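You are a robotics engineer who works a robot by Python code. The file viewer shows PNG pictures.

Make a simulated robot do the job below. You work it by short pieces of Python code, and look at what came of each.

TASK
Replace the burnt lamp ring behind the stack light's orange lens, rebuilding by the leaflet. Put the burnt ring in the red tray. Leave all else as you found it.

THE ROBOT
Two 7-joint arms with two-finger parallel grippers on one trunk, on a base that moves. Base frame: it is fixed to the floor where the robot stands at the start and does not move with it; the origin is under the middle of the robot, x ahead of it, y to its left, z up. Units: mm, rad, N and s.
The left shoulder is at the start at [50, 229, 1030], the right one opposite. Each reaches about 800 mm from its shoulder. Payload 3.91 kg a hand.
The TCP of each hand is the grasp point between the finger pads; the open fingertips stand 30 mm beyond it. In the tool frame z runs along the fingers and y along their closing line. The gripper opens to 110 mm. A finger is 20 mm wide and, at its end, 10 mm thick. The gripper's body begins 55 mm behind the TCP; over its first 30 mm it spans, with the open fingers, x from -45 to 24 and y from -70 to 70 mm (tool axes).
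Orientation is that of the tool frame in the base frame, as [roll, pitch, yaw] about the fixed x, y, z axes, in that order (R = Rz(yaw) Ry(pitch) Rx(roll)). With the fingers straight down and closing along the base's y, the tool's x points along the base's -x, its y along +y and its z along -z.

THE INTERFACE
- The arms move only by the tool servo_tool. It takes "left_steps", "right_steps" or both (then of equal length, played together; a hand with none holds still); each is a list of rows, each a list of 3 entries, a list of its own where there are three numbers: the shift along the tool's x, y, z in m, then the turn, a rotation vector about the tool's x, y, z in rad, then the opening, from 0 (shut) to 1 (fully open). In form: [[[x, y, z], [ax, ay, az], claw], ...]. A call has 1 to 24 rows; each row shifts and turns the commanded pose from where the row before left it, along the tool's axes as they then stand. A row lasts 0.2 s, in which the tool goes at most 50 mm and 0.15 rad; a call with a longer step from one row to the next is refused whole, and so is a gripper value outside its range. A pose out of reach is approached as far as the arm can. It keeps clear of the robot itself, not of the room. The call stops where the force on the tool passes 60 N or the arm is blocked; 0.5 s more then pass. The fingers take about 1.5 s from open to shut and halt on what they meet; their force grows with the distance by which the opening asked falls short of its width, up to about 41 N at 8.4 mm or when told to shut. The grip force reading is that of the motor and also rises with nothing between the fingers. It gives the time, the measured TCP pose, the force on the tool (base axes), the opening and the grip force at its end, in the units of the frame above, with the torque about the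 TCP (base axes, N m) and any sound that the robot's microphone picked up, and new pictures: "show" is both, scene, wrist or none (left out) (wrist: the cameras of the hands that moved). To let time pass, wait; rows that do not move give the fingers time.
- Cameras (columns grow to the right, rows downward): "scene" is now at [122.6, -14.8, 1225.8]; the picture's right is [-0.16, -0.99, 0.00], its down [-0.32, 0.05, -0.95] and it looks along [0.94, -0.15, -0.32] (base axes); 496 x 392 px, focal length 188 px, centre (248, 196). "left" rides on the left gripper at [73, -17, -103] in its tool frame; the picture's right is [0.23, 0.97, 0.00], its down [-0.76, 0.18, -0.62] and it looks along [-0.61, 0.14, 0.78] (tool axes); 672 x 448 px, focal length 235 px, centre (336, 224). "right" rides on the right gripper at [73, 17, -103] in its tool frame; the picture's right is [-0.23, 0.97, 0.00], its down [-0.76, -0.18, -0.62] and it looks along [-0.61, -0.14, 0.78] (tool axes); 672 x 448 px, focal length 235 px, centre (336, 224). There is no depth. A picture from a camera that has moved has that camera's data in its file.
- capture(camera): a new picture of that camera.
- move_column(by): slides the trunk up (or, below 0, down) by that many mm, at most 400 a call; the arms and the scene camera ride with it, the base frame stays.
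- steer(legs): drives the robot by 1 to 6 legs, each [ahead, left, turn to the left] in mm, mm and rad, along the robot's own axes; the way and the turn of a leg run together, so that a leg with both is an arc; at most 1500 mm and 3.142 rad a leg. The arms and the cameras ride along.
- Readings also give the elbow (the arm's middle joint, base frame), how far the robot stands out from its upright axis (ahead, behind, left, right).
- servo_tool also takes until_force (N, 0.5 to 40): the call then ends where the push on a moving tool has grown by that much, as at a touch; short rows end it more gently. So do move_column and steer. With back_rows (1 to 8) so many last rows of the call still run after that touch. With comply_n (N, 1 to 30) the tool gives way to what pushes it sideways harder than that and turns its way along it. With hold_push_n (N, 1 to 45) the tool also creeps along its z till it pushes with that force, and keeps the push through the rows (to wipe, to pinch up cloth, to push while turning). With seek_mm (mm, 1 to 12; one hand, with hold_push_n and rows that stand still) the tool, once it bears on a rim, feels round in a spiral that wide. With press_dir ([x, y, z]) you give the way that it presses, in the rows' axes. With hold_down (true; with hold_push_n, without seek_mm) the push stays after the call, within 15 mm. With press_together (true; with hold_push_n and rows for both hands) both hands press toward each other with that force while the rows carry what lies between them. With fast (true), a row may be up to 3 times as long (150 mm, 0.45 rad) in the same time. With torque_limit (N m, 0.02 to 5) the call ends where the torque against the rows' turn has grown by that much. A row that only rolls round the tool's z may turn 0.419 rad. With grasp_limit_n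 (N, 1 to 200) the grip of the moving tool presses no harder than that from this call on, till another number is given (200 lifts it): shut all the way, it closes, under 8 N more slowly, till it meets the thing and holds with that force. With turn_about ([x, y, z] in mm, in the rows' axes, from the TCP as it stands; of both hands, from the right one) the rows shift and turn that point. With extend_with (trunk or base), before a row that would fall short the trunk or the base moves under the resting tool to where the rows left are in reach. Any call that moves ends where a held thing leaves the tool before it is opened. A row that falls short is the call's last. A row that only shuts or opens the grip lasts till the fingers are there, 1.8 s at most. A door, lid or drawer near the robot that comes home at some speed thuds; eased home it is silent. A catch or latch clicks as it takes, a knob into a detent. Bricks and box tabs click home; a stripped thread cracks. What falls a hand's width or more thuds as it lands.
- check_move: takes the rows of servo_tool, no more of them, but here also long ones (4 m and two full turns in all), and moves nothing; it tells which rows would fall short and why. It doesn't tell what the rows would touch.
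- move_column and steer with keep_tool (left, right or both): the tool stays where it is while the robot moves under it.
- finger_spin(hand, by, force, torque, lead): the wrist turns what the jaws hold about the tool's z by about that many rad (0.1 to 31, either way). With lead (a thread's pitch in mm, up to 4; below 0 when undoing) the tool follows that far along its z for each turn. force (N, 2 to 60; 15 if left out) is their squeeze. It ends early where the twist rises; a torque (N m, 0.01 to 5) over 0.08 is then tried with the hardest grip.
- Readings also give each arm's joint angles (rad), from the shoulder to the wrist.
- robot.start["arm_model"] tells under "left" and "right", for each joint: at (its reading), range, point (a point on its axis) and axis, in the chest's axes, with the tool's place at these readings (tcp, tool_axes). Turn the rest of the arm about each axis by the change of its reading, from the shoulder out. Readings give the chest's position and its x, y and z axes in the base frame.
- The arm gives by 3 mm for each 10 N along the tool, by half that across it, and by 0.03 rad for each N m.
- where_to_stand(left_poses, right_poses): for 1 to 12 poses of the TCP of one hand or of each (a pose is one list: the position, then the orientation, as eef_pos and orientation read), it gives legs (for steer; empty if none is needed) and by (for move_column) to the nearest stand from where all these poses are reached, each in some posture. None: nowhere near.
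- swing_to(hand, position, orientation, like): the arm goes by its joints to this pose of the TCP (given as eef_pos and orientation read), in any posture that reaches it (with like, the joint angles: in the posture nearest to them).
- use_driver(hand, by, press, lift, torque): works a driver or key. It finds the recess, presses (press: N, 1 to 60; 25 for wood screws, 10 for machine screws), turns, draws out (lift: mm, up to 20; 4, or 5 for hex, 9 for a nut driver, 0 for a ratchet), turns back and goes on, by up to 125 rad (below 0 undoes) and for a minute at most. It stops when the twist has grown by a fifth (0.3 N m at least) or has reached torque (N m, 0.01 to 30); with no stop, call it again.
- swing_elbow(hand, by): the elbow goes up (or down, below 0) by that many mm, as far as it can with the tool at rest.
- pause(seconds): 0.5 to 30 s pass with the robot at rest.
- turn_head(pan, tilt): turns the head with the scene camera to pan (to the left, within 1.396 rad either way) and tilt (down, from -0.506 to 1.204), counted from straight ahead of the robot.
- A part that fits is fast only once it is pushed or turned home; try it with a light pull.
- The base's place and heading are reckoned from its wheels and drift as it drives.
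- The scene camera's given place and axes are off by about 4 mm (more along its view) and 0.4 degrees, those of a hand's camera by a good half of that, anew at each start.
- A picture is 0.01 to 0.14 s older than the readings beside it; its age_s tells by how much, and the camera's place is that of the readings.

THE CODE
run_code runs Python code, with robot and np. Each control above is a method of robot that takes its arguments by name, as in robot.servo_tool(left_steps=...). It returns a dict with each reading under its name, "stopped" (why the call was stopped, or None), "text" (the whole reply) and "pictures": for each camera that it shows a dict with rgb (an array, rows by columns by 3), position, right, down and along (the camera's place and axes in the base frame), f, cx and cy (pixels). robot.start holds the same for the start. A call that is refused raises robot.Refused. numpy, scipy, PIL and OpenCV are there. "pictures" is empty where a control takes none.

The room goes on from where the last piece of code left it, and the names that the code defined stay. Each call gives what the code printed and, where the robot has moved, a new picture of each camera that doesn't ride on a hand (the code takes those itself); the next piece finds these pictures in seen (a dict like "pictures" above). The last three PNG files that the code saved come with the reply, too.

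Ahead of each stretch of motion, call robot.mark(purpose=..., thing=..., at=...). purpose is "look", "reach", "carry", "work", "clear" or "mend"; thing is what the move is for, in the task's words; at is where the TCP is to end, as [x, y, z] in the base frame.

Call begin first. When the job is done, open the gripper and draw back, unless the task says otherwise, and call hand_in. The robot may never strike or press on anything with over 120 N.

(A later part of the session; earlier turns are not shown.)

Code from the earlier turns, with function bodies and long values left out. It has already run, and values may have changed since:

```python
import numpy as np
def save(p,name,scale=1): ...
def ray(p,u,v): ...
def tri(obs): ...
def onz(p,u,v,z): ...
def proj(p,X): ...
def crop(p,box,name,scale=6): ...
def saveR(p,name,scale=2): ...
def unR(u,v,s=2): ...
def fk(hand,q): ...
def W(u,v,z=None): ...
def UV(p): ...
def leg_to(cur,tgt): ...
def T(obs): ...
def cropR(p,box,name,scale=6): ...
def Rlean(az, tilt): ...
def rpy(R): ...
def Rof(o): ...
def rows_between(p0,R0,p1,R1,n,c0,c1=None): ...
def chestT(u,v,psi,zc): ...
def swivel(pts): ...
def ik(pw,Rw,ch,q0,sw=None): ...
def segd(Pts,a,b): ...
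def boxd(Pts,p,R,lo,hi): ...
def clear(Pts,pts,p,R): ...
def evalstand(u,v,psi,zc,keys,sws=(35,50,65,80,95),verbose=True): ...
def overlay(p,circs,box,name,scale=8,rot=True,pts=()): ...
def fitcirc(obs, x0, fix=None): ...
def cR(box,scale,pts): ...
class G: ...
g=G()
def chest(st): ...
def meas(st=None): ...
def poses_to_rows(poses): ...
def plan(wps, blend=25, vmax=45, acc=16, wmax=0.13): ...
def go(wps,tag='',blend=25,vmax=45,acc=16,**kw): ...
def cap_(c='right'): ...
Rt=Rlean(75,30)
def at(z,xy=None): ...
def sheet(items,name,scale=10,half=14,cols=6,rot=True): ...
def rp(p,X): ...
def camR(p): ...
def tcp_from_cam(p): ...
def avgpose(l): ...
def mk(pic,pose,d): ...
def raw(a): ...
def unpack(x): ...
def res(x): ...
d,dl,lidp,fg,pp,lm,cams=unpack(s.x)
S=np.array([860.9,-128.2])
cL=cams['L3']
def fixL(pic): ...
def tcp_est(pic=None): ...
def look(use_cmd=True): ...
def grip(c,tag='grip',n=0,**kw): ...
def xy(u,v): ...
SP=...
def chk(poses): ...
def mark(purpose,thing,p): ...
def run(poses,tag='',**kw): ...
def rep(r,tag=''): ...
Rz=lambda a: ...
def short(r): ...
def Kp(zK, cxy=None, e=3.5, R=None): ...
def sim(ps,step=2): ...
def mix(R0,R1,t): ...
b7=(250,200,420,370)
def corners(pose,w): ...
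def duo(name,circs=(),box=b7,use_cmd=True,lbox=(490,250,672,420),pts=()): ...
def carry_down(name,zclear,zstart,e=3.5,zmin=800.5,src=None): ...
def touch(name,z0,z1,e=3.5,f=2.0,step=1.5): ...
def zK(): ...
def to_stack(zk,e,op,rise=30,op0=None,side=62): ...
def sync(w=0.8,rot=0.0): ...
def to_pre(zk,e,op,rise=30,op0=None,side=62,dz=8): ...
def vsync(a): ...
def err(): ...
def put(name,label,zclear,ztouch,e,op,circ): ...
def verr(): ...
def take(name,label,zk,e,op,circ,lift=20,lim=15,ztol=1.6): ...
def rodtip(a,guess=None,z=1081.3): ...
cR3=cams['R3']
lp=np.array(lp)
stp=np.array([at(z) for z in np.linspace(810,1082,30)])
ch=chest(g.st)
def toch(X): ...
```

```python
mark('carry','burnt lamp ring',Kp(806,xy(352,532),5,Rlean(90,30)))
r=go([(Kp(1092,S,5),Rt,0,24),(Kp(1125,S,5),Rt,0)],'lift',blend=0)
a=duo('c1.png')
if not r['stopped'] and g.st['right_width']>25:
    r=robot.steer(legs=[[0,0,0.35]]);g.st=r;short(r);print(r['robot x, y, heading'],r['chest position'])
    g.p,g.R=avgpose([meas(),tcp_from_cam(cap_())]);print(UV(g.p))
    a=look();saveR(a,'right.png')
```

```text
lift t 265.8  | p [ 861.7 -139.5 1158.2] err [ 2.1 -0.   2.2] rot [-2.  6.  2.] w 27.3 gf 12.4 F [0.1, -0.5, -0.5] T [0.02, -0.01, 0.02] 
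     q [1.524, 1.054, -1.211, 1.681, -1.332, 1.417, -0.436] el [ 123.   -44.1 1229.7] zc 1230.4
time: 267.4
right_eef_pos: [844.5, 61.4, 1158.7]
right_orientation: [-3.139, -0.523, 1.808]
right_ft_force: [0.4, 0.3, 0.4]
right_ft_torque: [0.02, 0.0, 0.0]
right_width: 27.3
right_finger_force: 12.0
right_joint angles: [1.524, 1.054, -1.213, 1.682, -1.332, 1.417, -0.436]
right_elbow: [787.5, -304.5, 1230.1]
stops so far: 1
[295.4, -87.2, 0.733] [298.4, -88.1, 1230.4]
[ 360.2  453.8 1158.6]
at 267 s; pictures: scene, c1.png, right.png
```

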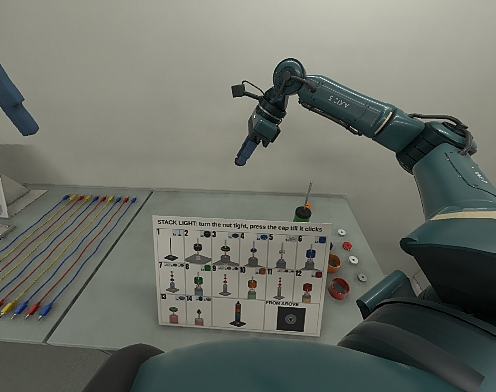

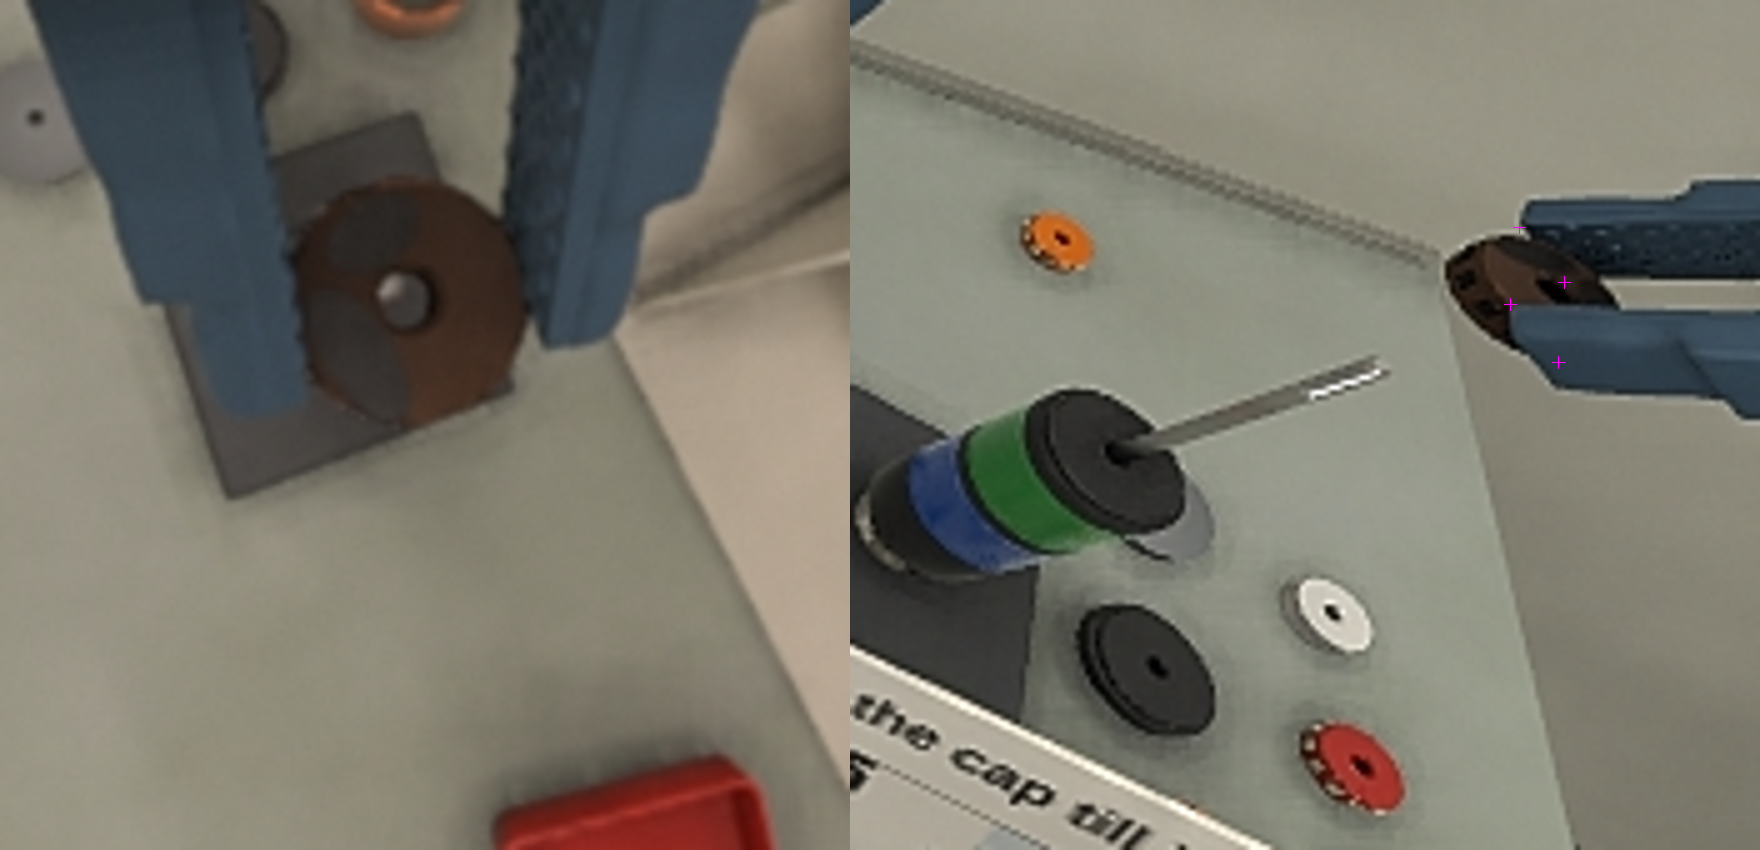

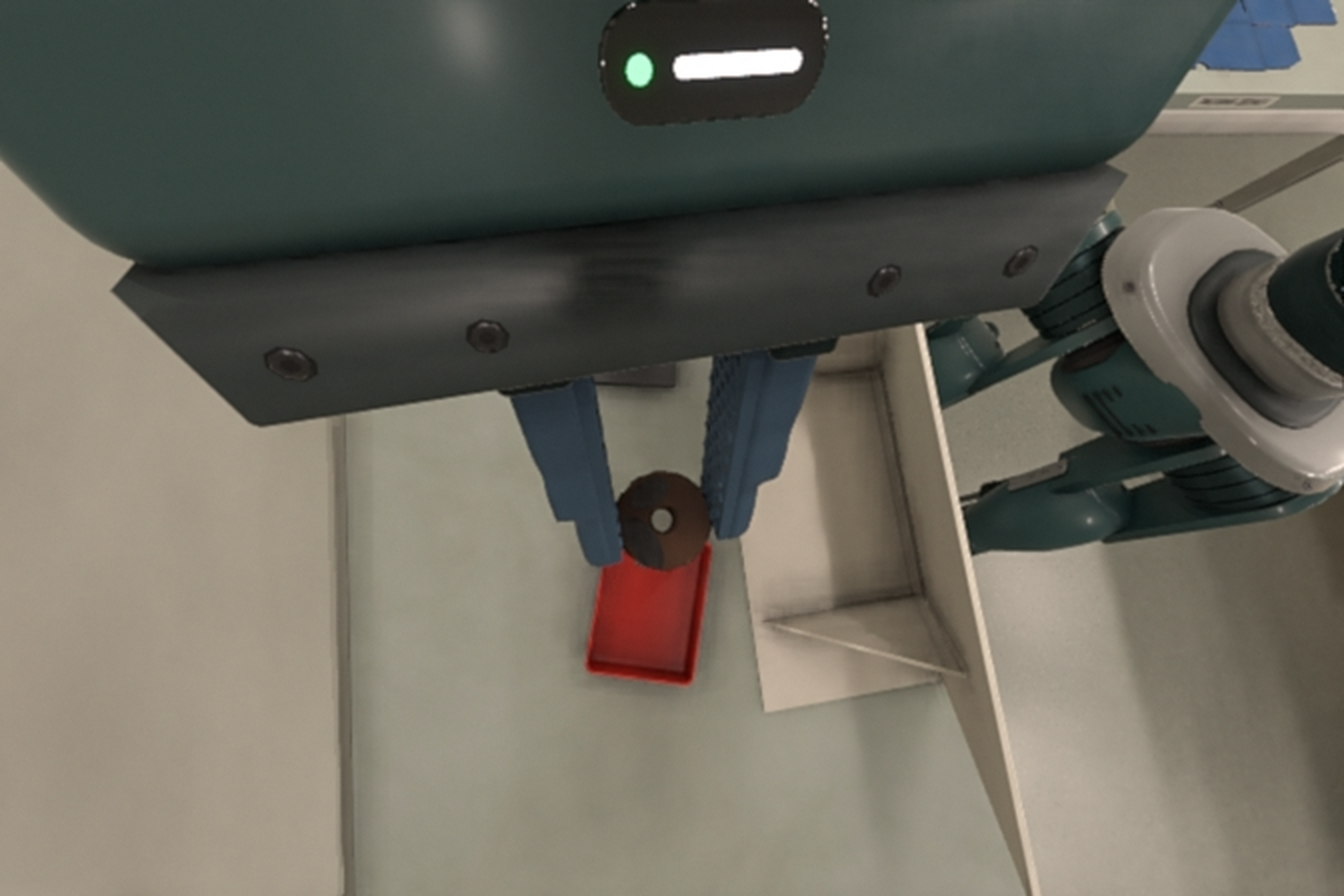

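```python
for b_ in [(585,669),(692,684),(712,546)]: print('tray',UV(onz(a,*unR(*b_),824)))
print('foot',UV(onz(a,*unR(765,712),802)),'plate',UV(onz(a,*unR(675,386),808)))
ch=chest(g.st);q0=np.array(g.st['right_joint angles'])
Rtr=Rlean(85,30);tgt=Kp(806,xy(352,532),5,Rtr)
for sw in (100,80,70,60,50):
    q,e,pts,s_=ik(g.p,g.R,ch,q0,sw);print(sw,q.round(2),round(e,1),round(s_),UV(pts[3]))
    ps=plan([(Kp(1030,xy(358,528),5,Rtr),Rtr,0),(tgt,Rtr,0)],blend=40,vmax=35)
    out=[]
    for p,R,c in ps:
        q,e,pts,s_=ik(p,R,ch,q);out.append((round(p[2]),round(s_),round(clear(lp,pts,p,R)),round(clear(stp,pts,p,R)-3)))
    print('   ',out[::2]+[out[-1]],q.round(2))
```

```text
tray [410.4 592.7 824. ]
tray [315.5 619.3 824. ]
tray [282.1 498.3 824. ]
foot [244.5 662.4 802. ] plate [298.1 332.3 808. ]
100 [ 1.61  1.06 -1.33  1.68 -1.29  1.37 -0.44] 0.0 100 [ 251.    95.5 1241.8]
    [(1150, 99, 132, 148), (1101, 96, 91, 115), (1040, 93, 65, 78), (973, 91, 64, 38), (906, 89, 43, 8), (847, 87, 20, 5), (837, 87, 17, 7)] [ 1.09  0.78 -1.59  1.44 -1.74  0.67 -0.26]
80 [ 2.13  1.04 -2.02  1.68 -1.03  1.13 -0.55] 0.0 80 [ 236.1   90.3 1314.4]
    [(1150, 79, 132, 153), (1101, 74, 91, 151), (1040, 69, 65, 117), (973, 65, 64, 74), (906, 62, 72, 38), (847, 60, 54, 16), (837, 60, 50, 13)] [ 1.48  0.68 -2.22  1.44 -1.37  0.35 -0.28]
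70 [ 2.32  0.96 -2.3   1.68 -0.87  1.02 -0.64] 0.0 70 [ 225.7   96.9 1349.6]
    [(1150, 69, 132, 153), (1101, 63, 91, 156), (1040, 56, 65, 131), (973, 52, 64, 90), (906, 50, 75, 55), (847, 49, 58, 31), (837, 49, 55, 27)] [ 1.59  0.6  -2.42  1.44 -1.1   0.24 -0.41]
60 [ 2.46  0.87 -2.53  1.68 -0.69  0.93 -0.75] 0.0 60 [ 213.7  109.5 1382.7]
    [(1150, 59, 132, 153), (1101, 53, 91, 156), (1040, 48, 65, 138), (973, 46, 64, 96), (906, 45, 75, 62), (847, 45, 59, 37), (837, 45, 56, 33)] [ 1.62  0.56 -2.49  1.44 -0.94  0.2  -0.53]
50 [ 2.48  0.85 -2.57  1.68 -0.66  0.91 -0.78] 0.5 58 [ 211.7  112.9 1388.3]
    [(1150, 57, 132, 153), (1101, 53, 91, 156), (1040, 48, 65, 138), (973, 46, 64, 96), (906, 45, 75, 62), (847, 45, 59, 37), (837, 45, 56, 33)] [ 1.62  0.56 -2.49  1.44 -0.94  0.2  -0.53]
at 267 s; pictures: none, as the robot has not moved
```

```python
r=robot.swing_elbow(hand='right',by=150);rep(r,'elbow')
g.p,g.R=avgpose([meas(),tcp_from_cam(cap_())])
Rtr=Rlean(83,24);TXY=xy(349,540)
ps=plan([(Kp(1030,xy(358,532),5,Rtr),Rtr,0),(Kp(850,TXY,5,Rtr),Rtr,0)],blend=40,vmax=32,acc=12)
q=np.array(g.st['right_joint angles']);ch=chest(g.st);out=[]
for p,R,c in ps+[(Kp(z,TXY,5,Rtr),Rtr,0) for z in (830,805)]:
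    q,e,pts,s_=ik(p,R,ch,q);out.append((round(p[2]),round(s_),round(clear(lp,pts,p,R)),round(clear(stp,pts,p,R)-3)))
print(out,q.round(2));t=chk(ps)
if min(min(o[2:]) for o in out)>30 and 'every row' in t:
    r=run(ps,'down')
    q=np.array(r['right_joint angles']);ch=chest(r);pts=(ch[1]@fk('right',q)[2].T).T+ch[0]
    print('real clearance',clear(lp,pts,g.p,g.R),clear(stp,pts,g.p,g.R)-3,swivel(fk('right',q)[2]))
    a=look(False);saveR(a,'right.png');save(cap_('scene'),'a.png',3)
```

```text
elbow t 269.6  | p [ 845.3   62.4 1157.5] err [ 1.4  0.3 -1.1] rot [ 0. -0.  1.] w 27.3 gf 12.5 F [-0.2, 0.2, 0.0] T [0.02, 0.0, 0.03] 
     q [2.424, 0.906, -2.466, 1.682, -0.754, 0.958, -0.719] el [ 219.5  106.4 1372.1] zc 1230.6
[(1151, 62, 134, 154), (1135, 59, 121, 157), (1112, 55, 101, 163), (1086, 50, 83, 170), (1060, 46, 68, 171), (1031, 45, 63, 155), (1000, 45, 59, 137), (969, 44, 59, 120), (939, 43, 65, 104), (909, 42, 75, 91), (890, 42, 69, 84), (881, 42, 66, 80), (861, 41, 61, 72), (836, 42, 55, 63)] [ 1.66  0.46 -2.54  1.4  -1.04  0.27 -0.29]
check 12 every row is in reach
down t 272.5  | p [821.2 137.1 880.7] err [ 0.7 -0.6 -0.8] rot [-4. -2. -0.] w 27.3 gf 12.2 F [0.2, -0.4, 0.1] T [0.02, 0.02, 0.01] 
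     q [1.573, 0.675, -2.159, 1.504, -1.496, 0.571, -0.066] el [ 275.   212.  1218.6] zc 1230.1
real clearance 63.16754942173186 42.932520948750565 63.72814589512854
at 272 s; pictures: scene, right.png, a.png
```

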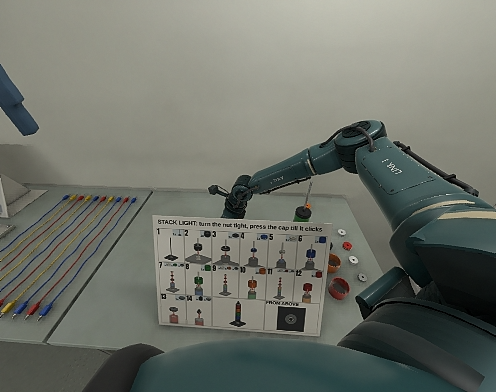

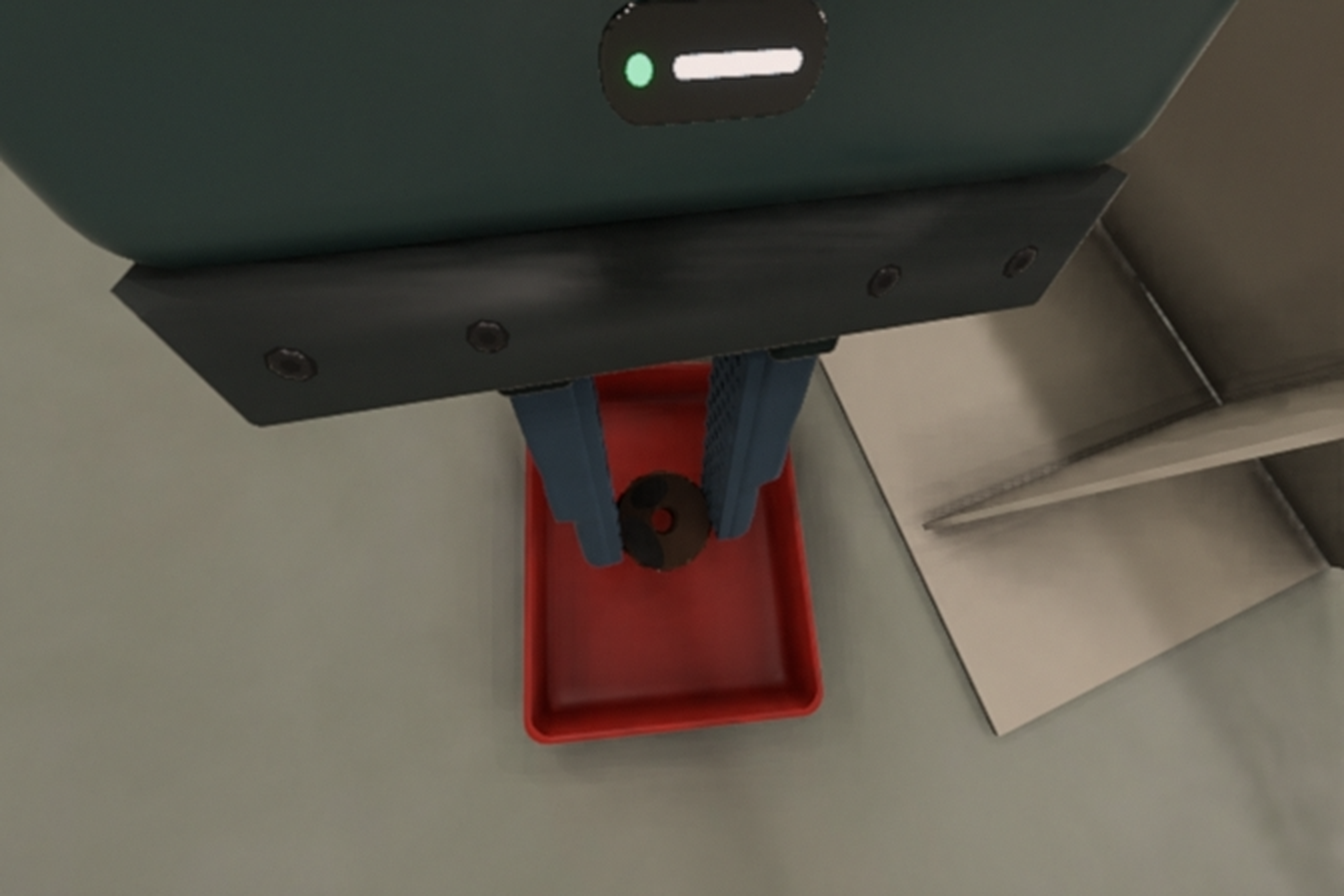

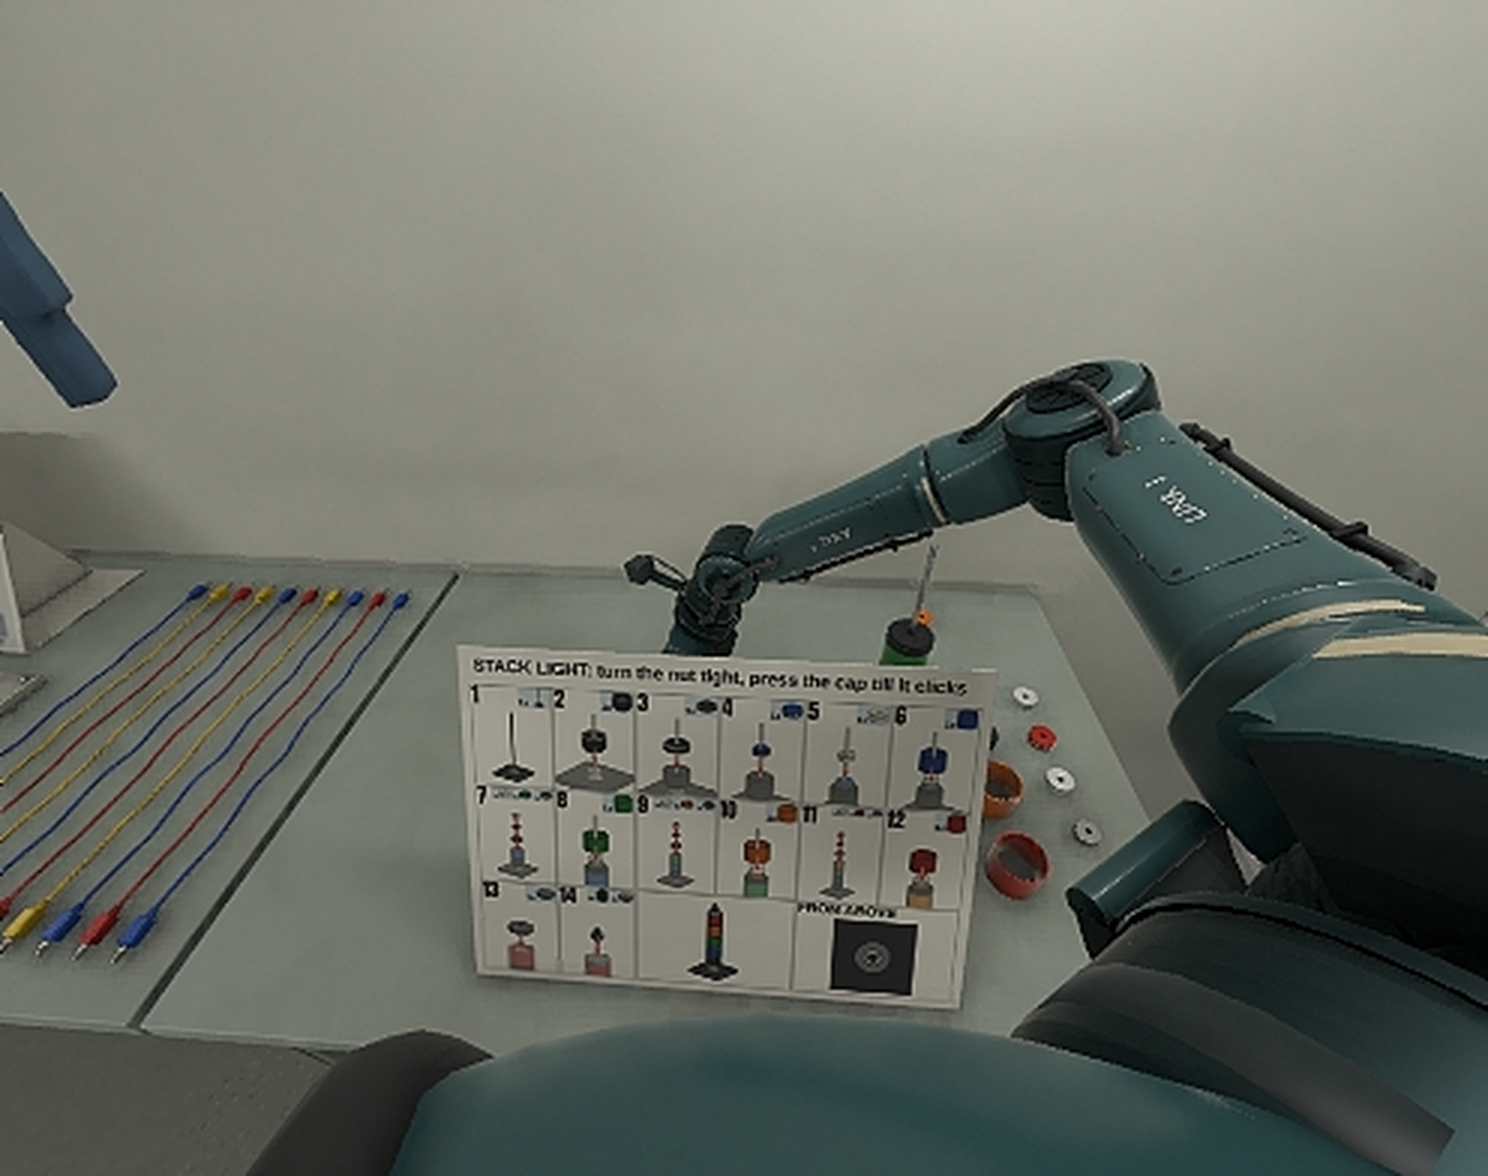

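```python
for sw in (70,64,55,48):
  for vv in (540,560):
    p=Kp(805,xy(352,vv),5,Rtr);q_,e,pts,s_=ik(p,Rtr,ch,q,sw);print(sw,vv,round(clear(lp,pts,p,Rtr)),round(clear(stp,pts,p,Rtr)-3),UV(pts[3]),q_.round(2))
for b_ in [(524,744),(826,712)]: print('tray',UV(onz(a,*unR(*b_),824)))
```

```text
70 540 45 19 [ 272.   212.  1172.6] [ 1.38  0.66 -2.    1.39 -1.58  0.59 -0.12]
70 560 44 28 [ 271.7  230.9 1170.8] [ 1.38  0.6  -2.    1.34 -1.56  0.59 -0.12]
64 540 50 26 [ 274.7  222.3 1188.1] [ 1.45  0.63 -2.13  1.39 -1.5   0.52 -0.12]
64 560 49 36 [ 273.8  240.9 1185.8] [ 1.45  0.57 -2.12  1.34 -1.47  0.53 -0.13]
55 540 54 39 [ 276.3  240.3 1209.9] [ 1.55  0.57 -2.3   1.39 -1.35  0.42 -0.15]
55 560 53 51 [ 274.5  258.1 1206.9] [ 1.53  0.51 -2.3   1.34 -1.31  0.43 -0.16]
48 540 56 51 [ 275.6  256.  1225.4] [ 1.61  0.52 -2.43  1.39 -1.2   0.34 -0.22]
48 560 54 64 [ 273.1  273.1 1221.8] [ 1.59  0.46 -2.42  1.34 -1.16  0.36 -0.23]
tray [412.9 593.5 824. ]
tray [315.2 620.6 824. ]
at 272 s; pictures: none, as the robot has not moved
```

```python
TXY=xy(353,557)
r=run([(Kp(z,xy(349,540)+(TXY-xy(349,540))*t,5,Rtr),Rtr,0) for z,t in [(846,0.3),(838,0.7),(828,1),(821,1),(818,1)]]+[(Kp(z,TXY,5,Rtr),Rtr,0) for z in np.arange(816.5,799,-1.5)],'touch',until_force=2.0)
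print('zK',zK())
a=look(False);overlay(a,[],(220,170,450,400),'c1.png',4)
if r['stopped'] and zK()<816:
    mark('clear','burnt lamp ring',g.p+[0,0,300])
    grip(40,'open')
    a=look(False);overlay(a,[],(220,170,450,400),'c2.png',4)
```

```text
touch t 276.0 STOP: stopped in row 12 (right hand): the force on the tool changed by as much as was asked; the commanded pose now lies on the row's line, as far along as the tool got | p [821.9 155.6 842.6] err [-0.1  0.5  0.4] rot [-4. -3. -1.] w 27.3 gf 12.7 F [-0.3, -0.2, 0.6] T [0.01, -0.05, 0.01] 
     q [1.461, 0.586, -2.129, 1.354, -1.47, 0.532, -0.124] el [ 273.5  238.6 1189.2] zc 1230.1
zK 810.7331410278849
open t 276.6  | p [823.4 154.4 841.2] err [ 1.4 -0.7 -1. ] rot [-4. -3. -1.] w 39.9 gf 0.1 F [0.3, -0.2, 0.5] T [0.0, 0.01, 0.02] 
     q [1.461, 0.59, -2.129, 1.358, -1.471, 0.532, -0.124] el [ 272.3  233.7 1189.8] zc 1230.1
     > right_mean force: [-0.02, 0.05, -0.38]
at 277 s; pictures: scene, c1.png, c2.png
```

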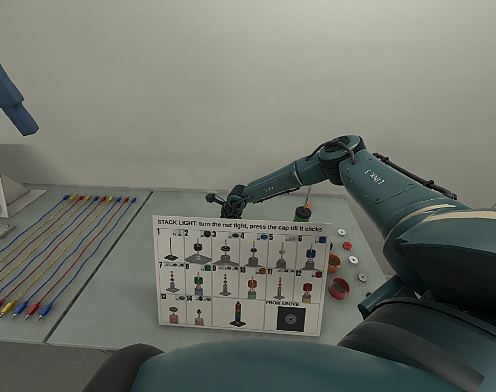

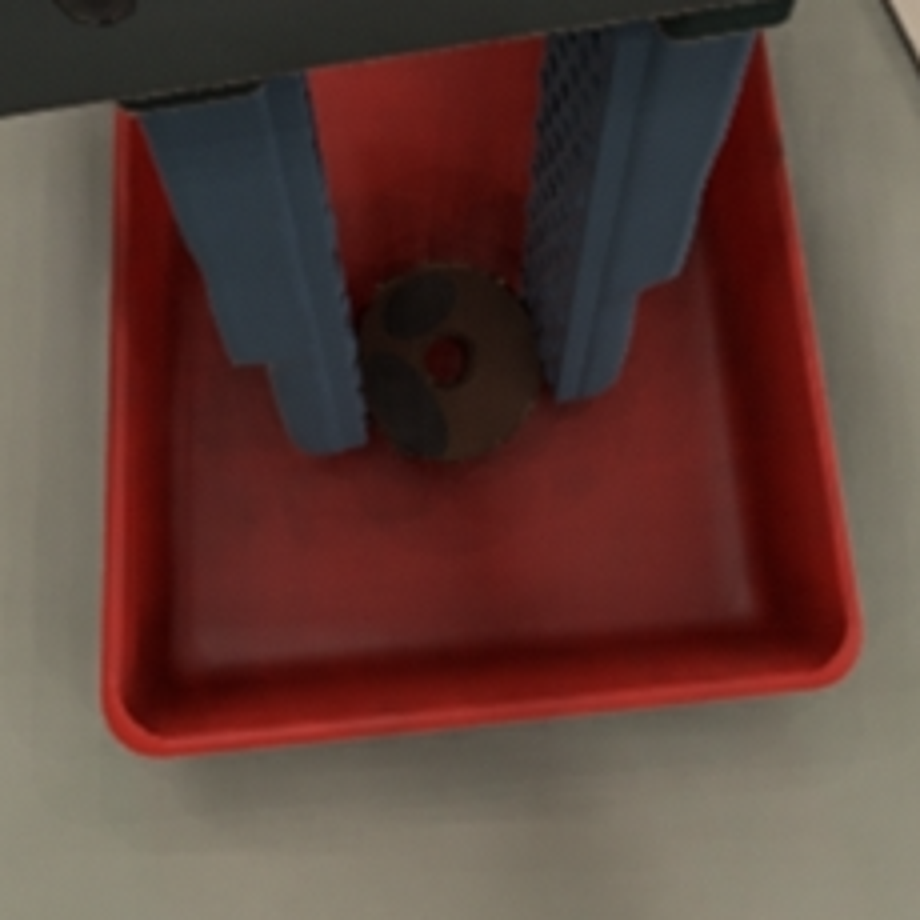

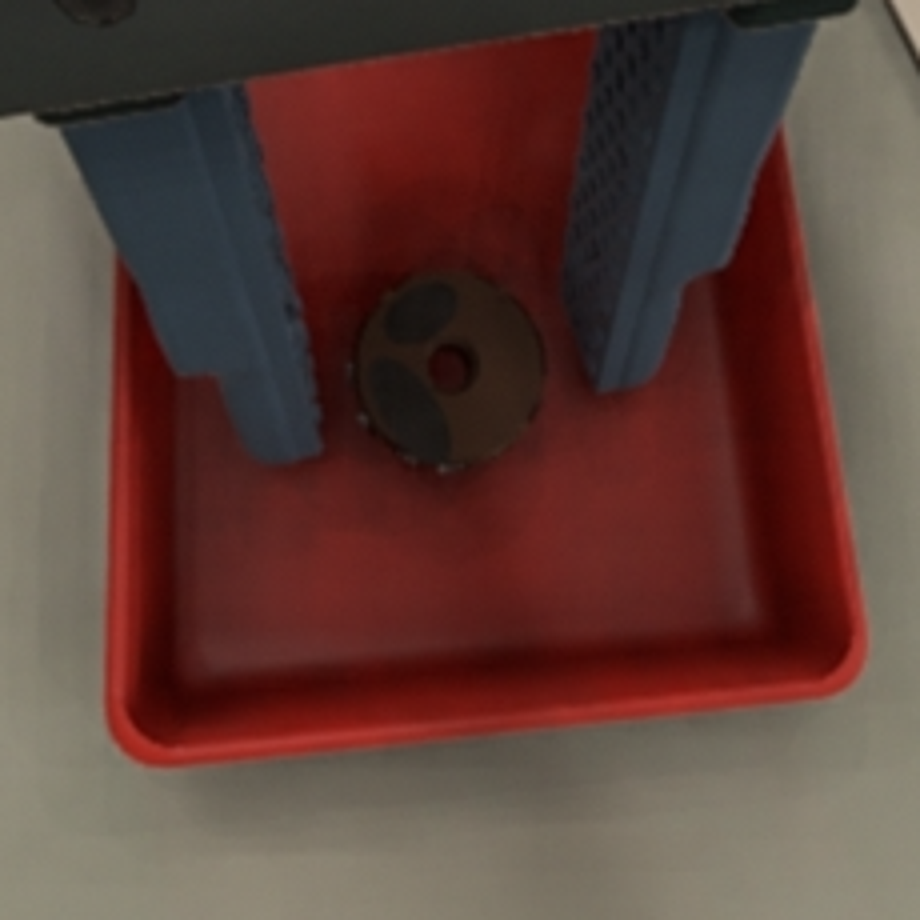

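```python
Rup=Rlean(60+20.8,30)
ps=plan([(g.p+[0,0,45],Rtr,42),(Kp(1000,xy(375,535),5,Rtr),Rtr,48),(Kp(1115,xy(420,440),5,Rup),Rup,52)],blend=[20,50])
q=np.array(g.st['right_joint angles']);ch=chest(g.st);out=[]
for p,R,c in ps:
    q,e,pts,s_=ik(p,R,ch,q);out.append((round(p[2]),round(s_),round(clear(lp,pts,p,R)),round(clear(stp,pts,p,R)-3)))
print(out);t=chk(ps)
mark('clear','burnt lamp ring',ps[-1][0])
r=run(ps,'up')
if not r['stopped']:
    mark('reach','new orange lamp ring',Kp(802,[1065.3,-173.6],5,Rlean(20,30)))
    r=robot.steer(legs=[[0,0,-0.355]]);g.st=r;short(r);print(r['robot x, y, heading'],r['chest position'])
    g.p,g.R=avgpose([meas(),tcp_from_cam(cap_())]);print(UV(g.p))
    a=look();overlay(a,[(at(1081),2.2,(255,255,0)),(at(962),25),([1065.3,-173.6,811],15),(at(810,SP['lid']),25),(at(809,SP['disc']),25)],(130,170,450,448),'c1.png',4)
```

```text
[(852, 64, 55, 39), (875, 65, 63, 47), (912, 66, 78, 60), (953, 68, 72, 77), (994, 70, 73, 97), (1031, 72, 83, 115), (1064, 74, 96, 128), (1095, 78, 117, 141), (1122, 81, 138, 138), (1139, 82, 153, 135), (1146, 83, 159, 134)]
check 11 every row is in reach
up t 279.5  | p [ 904.7   46.1 1145.6] err [-0.1  0.4 -0.4] rot [ 0.  1. -3.] w 51.6 gf 0.1 F [0.6, -0.5, 0.0] T [0.0, -0.01, -0.01] 
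     q [2.014, 1.084, -1.923, 1.585, -1.173, 1.122, -0.394] el [ 237.1   88.2 1294. ] zc 1230.1
time: 281.1
right_eef_pos: [912.8, -178.2, 1145.5]
right_orientation: [-3.139, -0.524, 1.189]
right_ft_force: [0.0, 0.5, 1.0]
right_ft_torque: [0.03, 0.0, 0.0]
right_width: 51.6
right_finger_force: 0.1
right_joint angles: [2.014, 1.084, -1.923, 1.585, -1.173, 1.122, -0.394]
right_elbow: [662.2, -475.5, 1293.0]
stops so far: 1
[294.9, -88.1, 0.371] [297.6, -86.3, 1230.1]
[ 393.7  206.6 1145.5]
at 281 s; pictures: scene, c1.png
```

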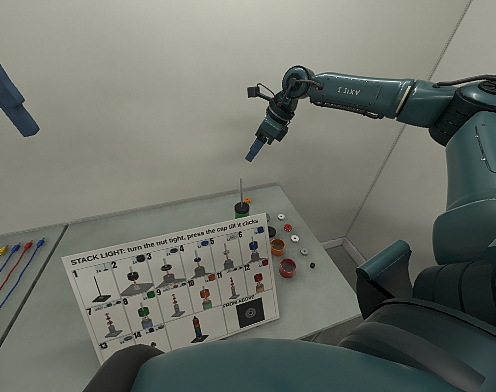

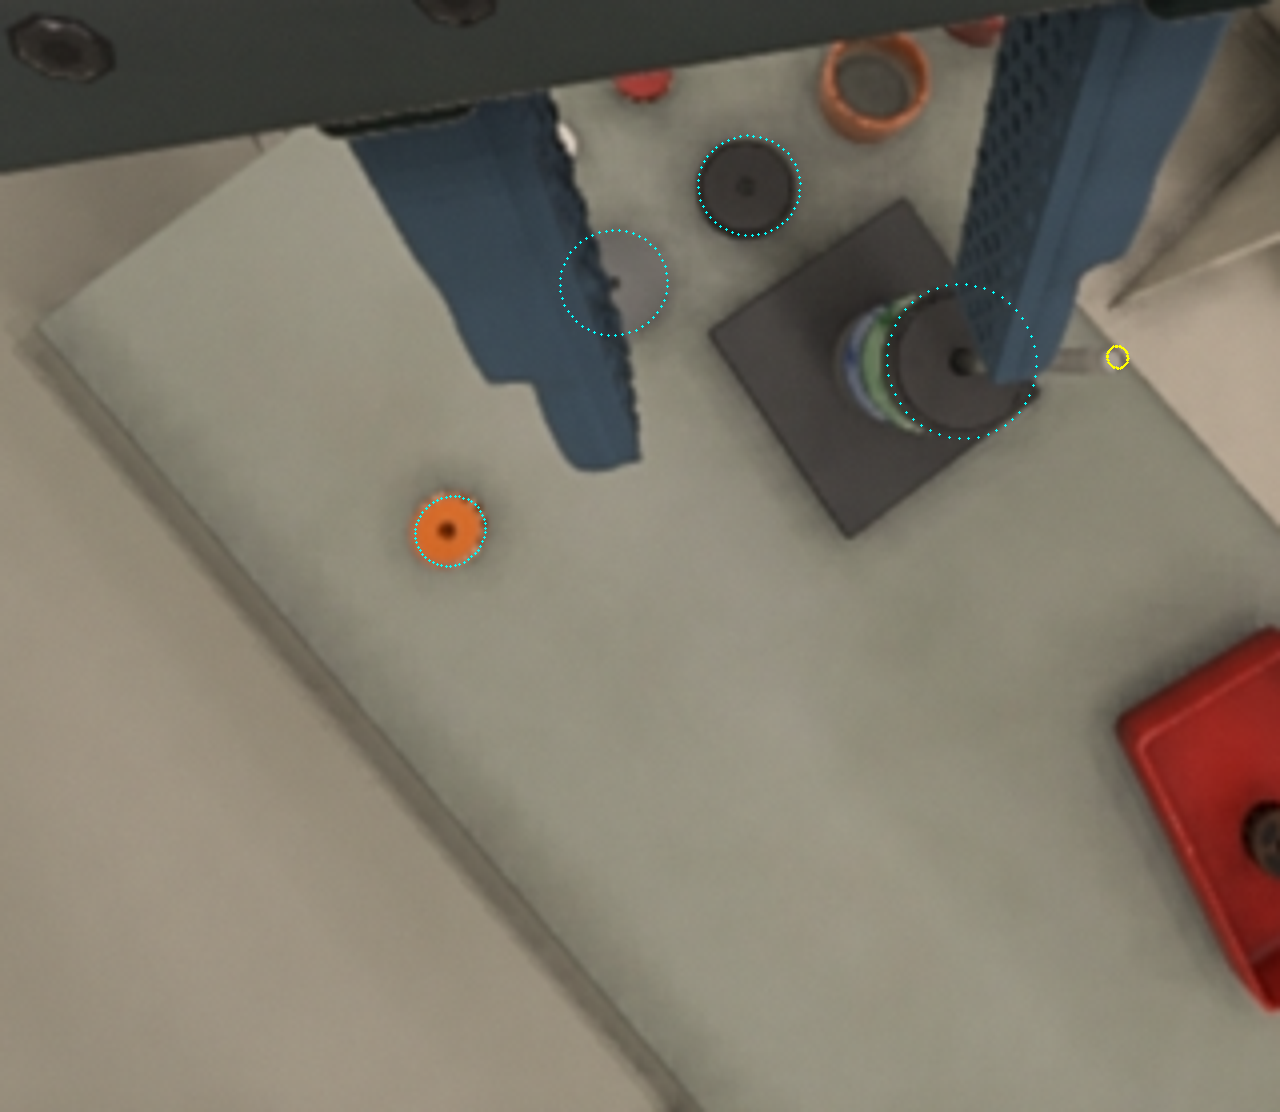

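```python
NEW=onz(a,*raw((130+447/4,170+530/4)),811.3)[:2];print(NEW)
Rs=Rlean(24,30)
ps=plan([(Kp(1050,xy(480,180),6,Rs),mix(g.R,Rs,0.5),52),(Kp(900,NEW,6,Rs),Rs,52),(Kp(822,NEW,6,Rs),Rs,52)],blend=[50,40])
sim(ps,1);t=chk(ps+[(Kp(800,NEW,6,Rs),Rs,52)])
```

```text
[1066.2 -174.6]
[ 400.4  203.8 1139.7] [ 2.    1.07 -1.93  1.56 -1.18  1.11 -0.38] sw 83 leaf 142 axis 117
[ 416.8  196.9 1125.7] [ 1.97  1.05 -1.95  1.51 -1.2   1.06 -0.35] sw 82 leaf 144 axis 102
[ 442.3  186.3 1103.3] [ 1.92  1.02 -1.97  1.43 -1.23  1.   -0.3 ] sw 79 leaf 153 axis 86
[ 467.3  178.7 1073.9] [ 1.86  0.97 -2.    1.35 -1.26  0.91 -0.22] sw 76 leaf 165 axis 76
[ 487.2  177.1 1039. ] [ 1.78  0.91 -2.02  1.26 -1.27  0.83 -0.17] sw 73 leaf 171 axis 79
[ 504.   179.  1000.7] [ 1.7   0.84 -2.04  1.16 -1.28  0.75 -0.1 ] sw 69 leaf 177 axis 82
[520.8 180.9 962.4] [ 1.61  0.75 -2.04  1.03 -1.28  0.68 -0.06] sw 66 leaf 161 axis 82
[532.2 182.2 923. ] [ 1.51  0.67 -2.04  0.9  -1.26  0.62 -0.03] sw 64 leaf 139 axis 84
[534.7 182.5 886.3] [ 1.41  0.62 -2.    0.78 -1.21  0.59 -0.12] sw 65 leaf 120 axis 86
[534.7 182.5 862.7] [ 1.34  0.58 -1.96  0.69 -1.18  0.57 -0.18] sw 65 leaf 107 axis 86
[534.7 182.5 853. ] [ 1.31  0.56 -1.95  0.65 -1.16  0.57 -0.22] sw 65 leaf 101 axis 86
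[534.7 182.5 853. ] [ 1.31  0.56 -1.95  0.65 -1.16  0.57 -0.22] sw 65 leaf 101 axis 86
check 12 every row is in reach
at 281 s; pictures: scene
```

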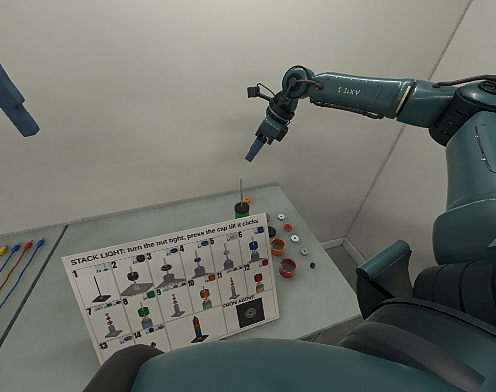

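```python
from scipy.ndimage import map_coordinates, gaussian_filter
def findcirc(a,c0,z,rad,win=5,angs=None,dr=0.7,step=0.5):
    # horizontal circle of known radius and height: centre with the strongest colour edge
    im=np.asarray(a['rgb']).astype(float);im=np.stack([gaussian_filter(im[...,k],0.6) for k in range(3)],-1)
    th=np.linspace(0,2*np.pi,72,endpoint=False) if angs is None else angs
    ring=np.c_[np.cos(th),np.sin(th),0*th]
    def pj(X):
        d=X-a['position'];zz=d@a['along'];return a['cy']+a['f']*(d@a['down'])/zz-.5,a['cx']+a['f']*(d@a['right'])/zz-.5
    def samp(X):
        y,x=pj(X);return np.stack([map_coordinates(im[...,k],[y,x],order=1,mode='nearest') for k in range(3)],-1)
    def sc(x,y):
        C=np.array([x,y,z]);return np.sqrt(np.linalg.norm(samp(C+ring*(rad-dr))-samp(C+ring*(rad+dr)),axis=1)).mean()
    b=max((sc(c0[0]+i,c0[1]+j),c0[0]+i,c0[1]+j) for i in np.arange(-win,win+.01,step) for j in np.arange(-win,win+.01,step))
    b=max((sc(b[1]+i,b[2]+j),b[1]+i,b[2]+j) for i in np.arange(-.5,.51,.1) for j in np.arange(-.5,.51,.1))
    return np.array(b[1:]).round(2),round(b[0],2)
r=run(ps,'to new ring');sync(0.8,0.5)
a=look(False);c1,s1=findcirc(a,NEW,811.3,15);c2,s2=findcirc(a,NEW,811.3,4.2);print(c1,s1,c2,s2,a['pose'][0]-g.p)
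overlay(a,[(at(811.3,c1),15),(at(811.3,c2),4.2)],b7,'c1.png',6,pts=corners(a['pose'],52))
```

```text
to new ring t 283.7  | p [1053.  -182.6  854.2] err [-2.8 -1.4  1.2] rot [-1.  1.  2.] w 51.6 gf 0.1 F [0.5, -1.1, 0.3] T [-0.04, 0.0, 0.03] 
     q [1.316, 0.576, -1.948, 0.682, -1.18, 0.565, -0.199] el [ 185.    80.9 1153.4] zc 1229.9
sync [-2.01 -0.87  1.65]
[1065.4 -174.1] 7.55 [1065.3 -174. ] 8.39 [-0.40229802 -0.17390544  0.32907443]
at 284 s; pictures: scene, c1.png
```

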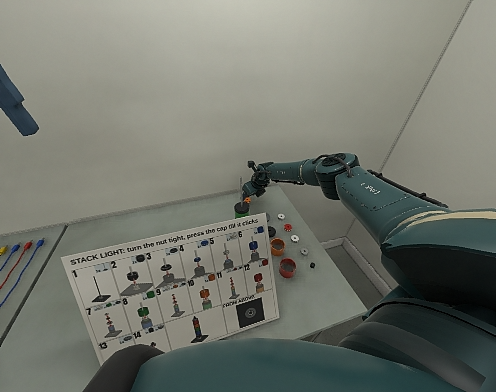

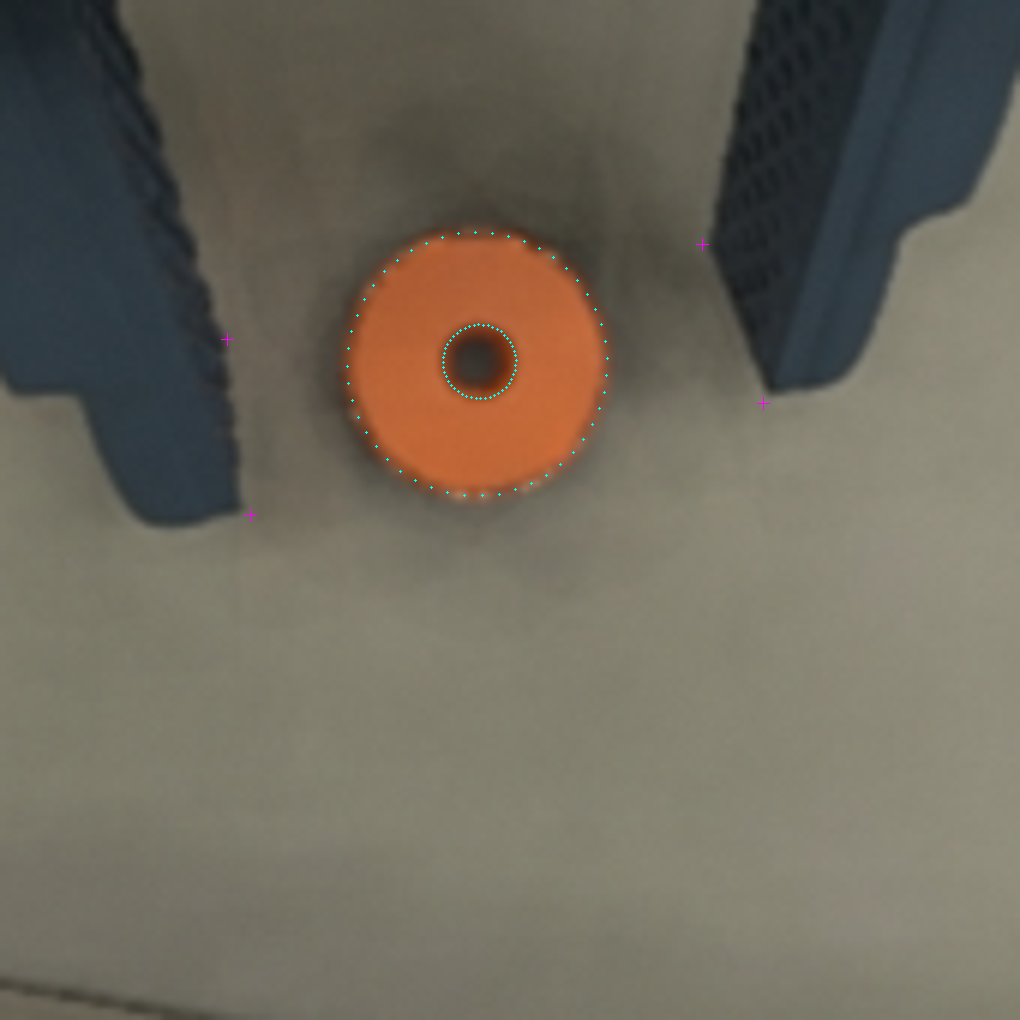

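```python
NEW=(c1+c2)/2
r=go([(Kp(801.8,NEW,5.5,Rs),Rs,40)],'down',vmax=10,until_force=5);er=err();print(er,zK())
grip(0,n=1,grasp_limit_n=22)
def inhand(ztop,rad,hole,c0):
    a=look(False);c1,s1=findcirc(a,c0,ztop,rad,win=4)
    c2,s2=findcirc(a,c1,ztop,hole,win=2) if hole else (c1,0)
    p,R=a['pose'];print('in hand',c1,s1,c2,s2,'tool',(R.T@(at(ztop,c2)-p)).round(2),'top over corner',round(ztop-(p+R@[-10,0,30])[2],1))
    overlay(a,[(at(ztop,c1),rad)]+([(at(ztop,c2),hole)] if hole else []),b7,'c1.png',5)
    return R.T@(at(ztop,c2)-p),a
H,ah=inhand(811.3,15,4.2,NEW)
def Tp(ztop,cxy=None,R=None,Hh=None):
    # TCP that puts the held part's top centre at (cxy, ztop)
    R=Rt if R is None else R
    return at(ztop,cxy)-R@(H if Hh is None else Hh)
mark('carry','new orange lamp ring',Tp(978))
ps=plan([(g.p+[0,0,50],Rs,0),(Tp(1040,xy(460,185),mix(Rs,Rt,0.5)),mix(Rs,Rt,0.5),0),(Tp(1116,xy(385,232),mix(Rs,Rt,0.92)),mix(Rs,Rt,0.92),0),(Tp(1112),Rt,0,25),(Tp(1103),Rt,0,8)],blend=[25,50,20,4],vmax=40)
sim(ps,2);t=chk(ps)
print([tuple((UV(p+R@H)).round()) for p,R,c in ps][-8:])
```

```text
down t 285.2  | p [1057.5 -179.1  832.5] err [ 2.2  1.3 -0.3] rot [-0.  2.  0.] w 39.7 gf 0.0 F [-0.6, 0.3, 0.2] T [0.01, 0.0, 0.0] 
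     q [1.232, 0.492, -1.871, 0.504, -1.117, 0.585, -0.333] el [ 181.4  104.5 1130.5] zc 1229.9
[ 3.1  0.5 -0.3] 801.8
grip t 286.5  | p [1057.3 -179.4  832.3] err [ 2.   1.  -0.5] rot [-0.  2.  0.] w 26.7 gf 20.1 F [-0.1, 1.1, 1.0] T [-0.02, 0.02, 0.04] 
     q [1.232, 0.494, -1.871, 0.506, -1.117, 0.585, -0.332] el [ 181.4  104.5 1130.5] zc 1229.9
     > right_mean force: [0.13, 0.04, 0.01]
in hand [1067.75 -174.35] 6.8 [1067.55 -174.05] 8.27 tool [-0.91 -0.16 23.77] top over corner 9.9
[534.4 183.3 843.3] [ 1.28  0.54 -1.92  0.61 -1.16  0.57 -0.25] sw 66 leaf 95 axis 85
[524.3 182.5 905. ] [ 1.46  0.69 -1.99  0.9  -1.26  0.61 -0.12] sw 66 leaf 134 axis 82
[491.8 179.7 976. ] [ 1.62  0.87 -1.98  1.18 -1.28  0.73 -0.21] sw 71 leaf 169 axis 81
[ 458.1  179.5 1045.5] [ 1.76  0.99 -1.93  1.35 -1.25  0.9  -0.35] sw 77 leaf 156 axis 67
[ 414.   201.  1102.5] [ 1.86  1.06 -1.87  1.49 -1.18  1.07 -0.5 ] sw 83 leaf 135 axis 86
[ 372.6  229.6 1135.4] [ 1.92  1.07 -1.83  1.61 -1.13  1.17 -0.57] sw 86 leaf 126 axis 114
[ 347.1  252.1 1130.8] [ 1.92  1.08 -1.83  1.71 -1.15  1.14 -0.52] sw 85 leaf 103 axis 103
[ 346.9  252.3 1124. ] [ 1.91  1.08 -1.83  1.72 -1.15  1.13 -0.52] sw 85 leaf 98 axis 97
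check 14 every row is in reach
[(np.float64(466.0), np.float64(188.0), np.float64(1024.0)), (np.float64(444.0), np.float64(196.0), np.float64(1055.0)), (np.float64(419.0), np.float64(211.0), np.float64(1081.0)), (np.float64(395.0), np.float64(226.0), np.float64(1106.0)), (np.float64(376.0), np.float64(240.0), np.float64(1114.0)), (np.float64(358.0), np.float64(256.0), np.float64(1113.0)), (np.float64(350.0), np.float64(263.0), np.float64(1110.0)), (np.float64(350.0), np.float64(263.0), np.float64(1103.0))]
at 287 s; pictures: scene, c1.png
```

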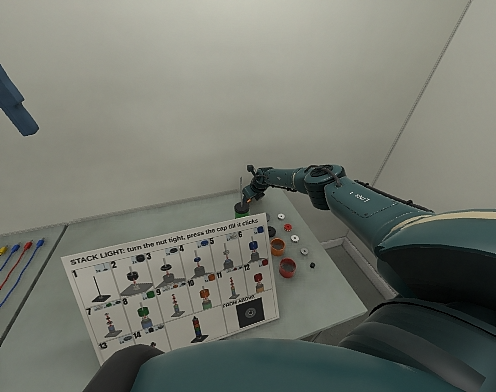

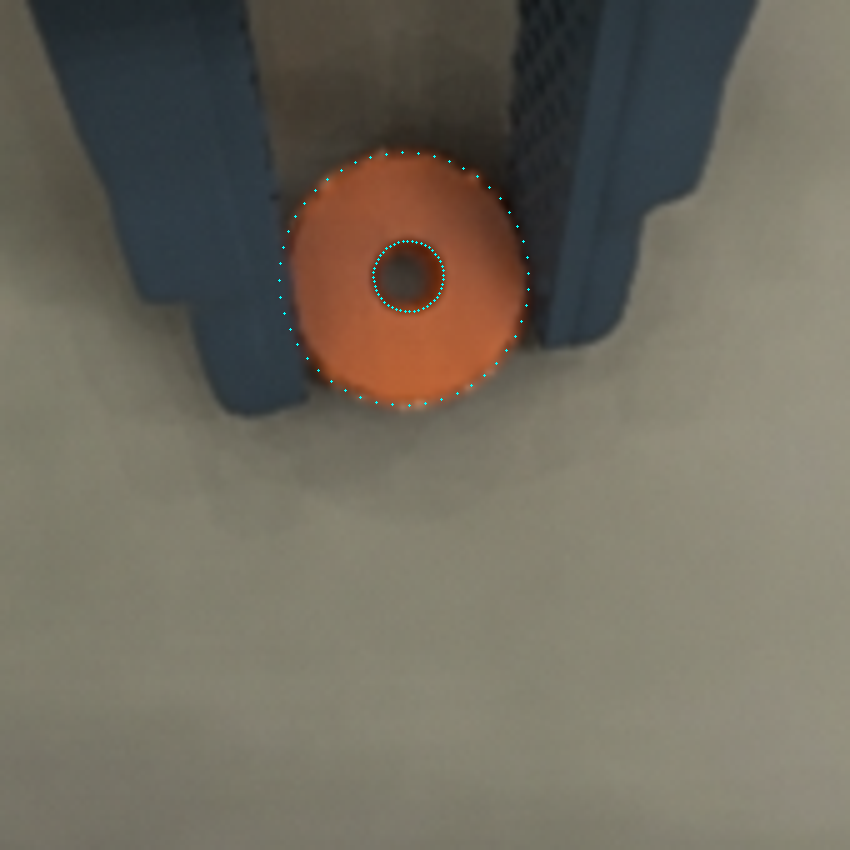

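```python
g.p=g.p+0.6*err()
ps=plan([(g.p+[0,0,50],Rs,0),(Tp(1040,xy(460,185),mix(Rs,Rt,0.5)),mix(Rs,Rt,0.5),0),(Tp(1116,xy(385,232),mix(Rs,Rt,0.92)),mix(Rs,Rt,0.92),0),(Tp(1112),Rt,0,25),(Tp(1103),Rt,0,8)],blend=[25,50,20,4],vmax=40)
r=run(ps,'over rod')
def peek(h,hole=4.2,rad=15,name='c1.png',box=(300,225,365,290),sc=14):
    a=look(False);p,R=a['pose'];top=p+R@H
    overlay(a,[(top,hole),(top,rad),(top-[0,0,h],3.5,(0,255,0)),(at(1081.3),2,(255,255,0))],box,name,sc)
    print('top',top.round(1),'gap',round(top[2]-h-1081.3,1),'off',(top[:2]-S).round(1));return a
a=peek(12)
overlay(cap_('left'),[],(490,250,672,420),'c2.png',6)
```

```text
over rod t 289.8  | p [ 859.4 -140.3 1123.6] err [-0.4 -1.1 -0.4] rot [-6. -2. -2.] w 26.7 gf 19.3 F [0.0, 0.2, -0.5] T [-0.01, -0.02, 0.03] 
     q [1.93, 1.082, -1.859, 1.726, -1.155, 1.115, -0.522] el [ 105.4  -50.6 1285.4] zc 1231.4
top [ 861.1 -129.1 1102. ] gap 8.7 off [ 0.2 -0.9]
at 290 s; pictures: scene, c1.png, c2.png
```

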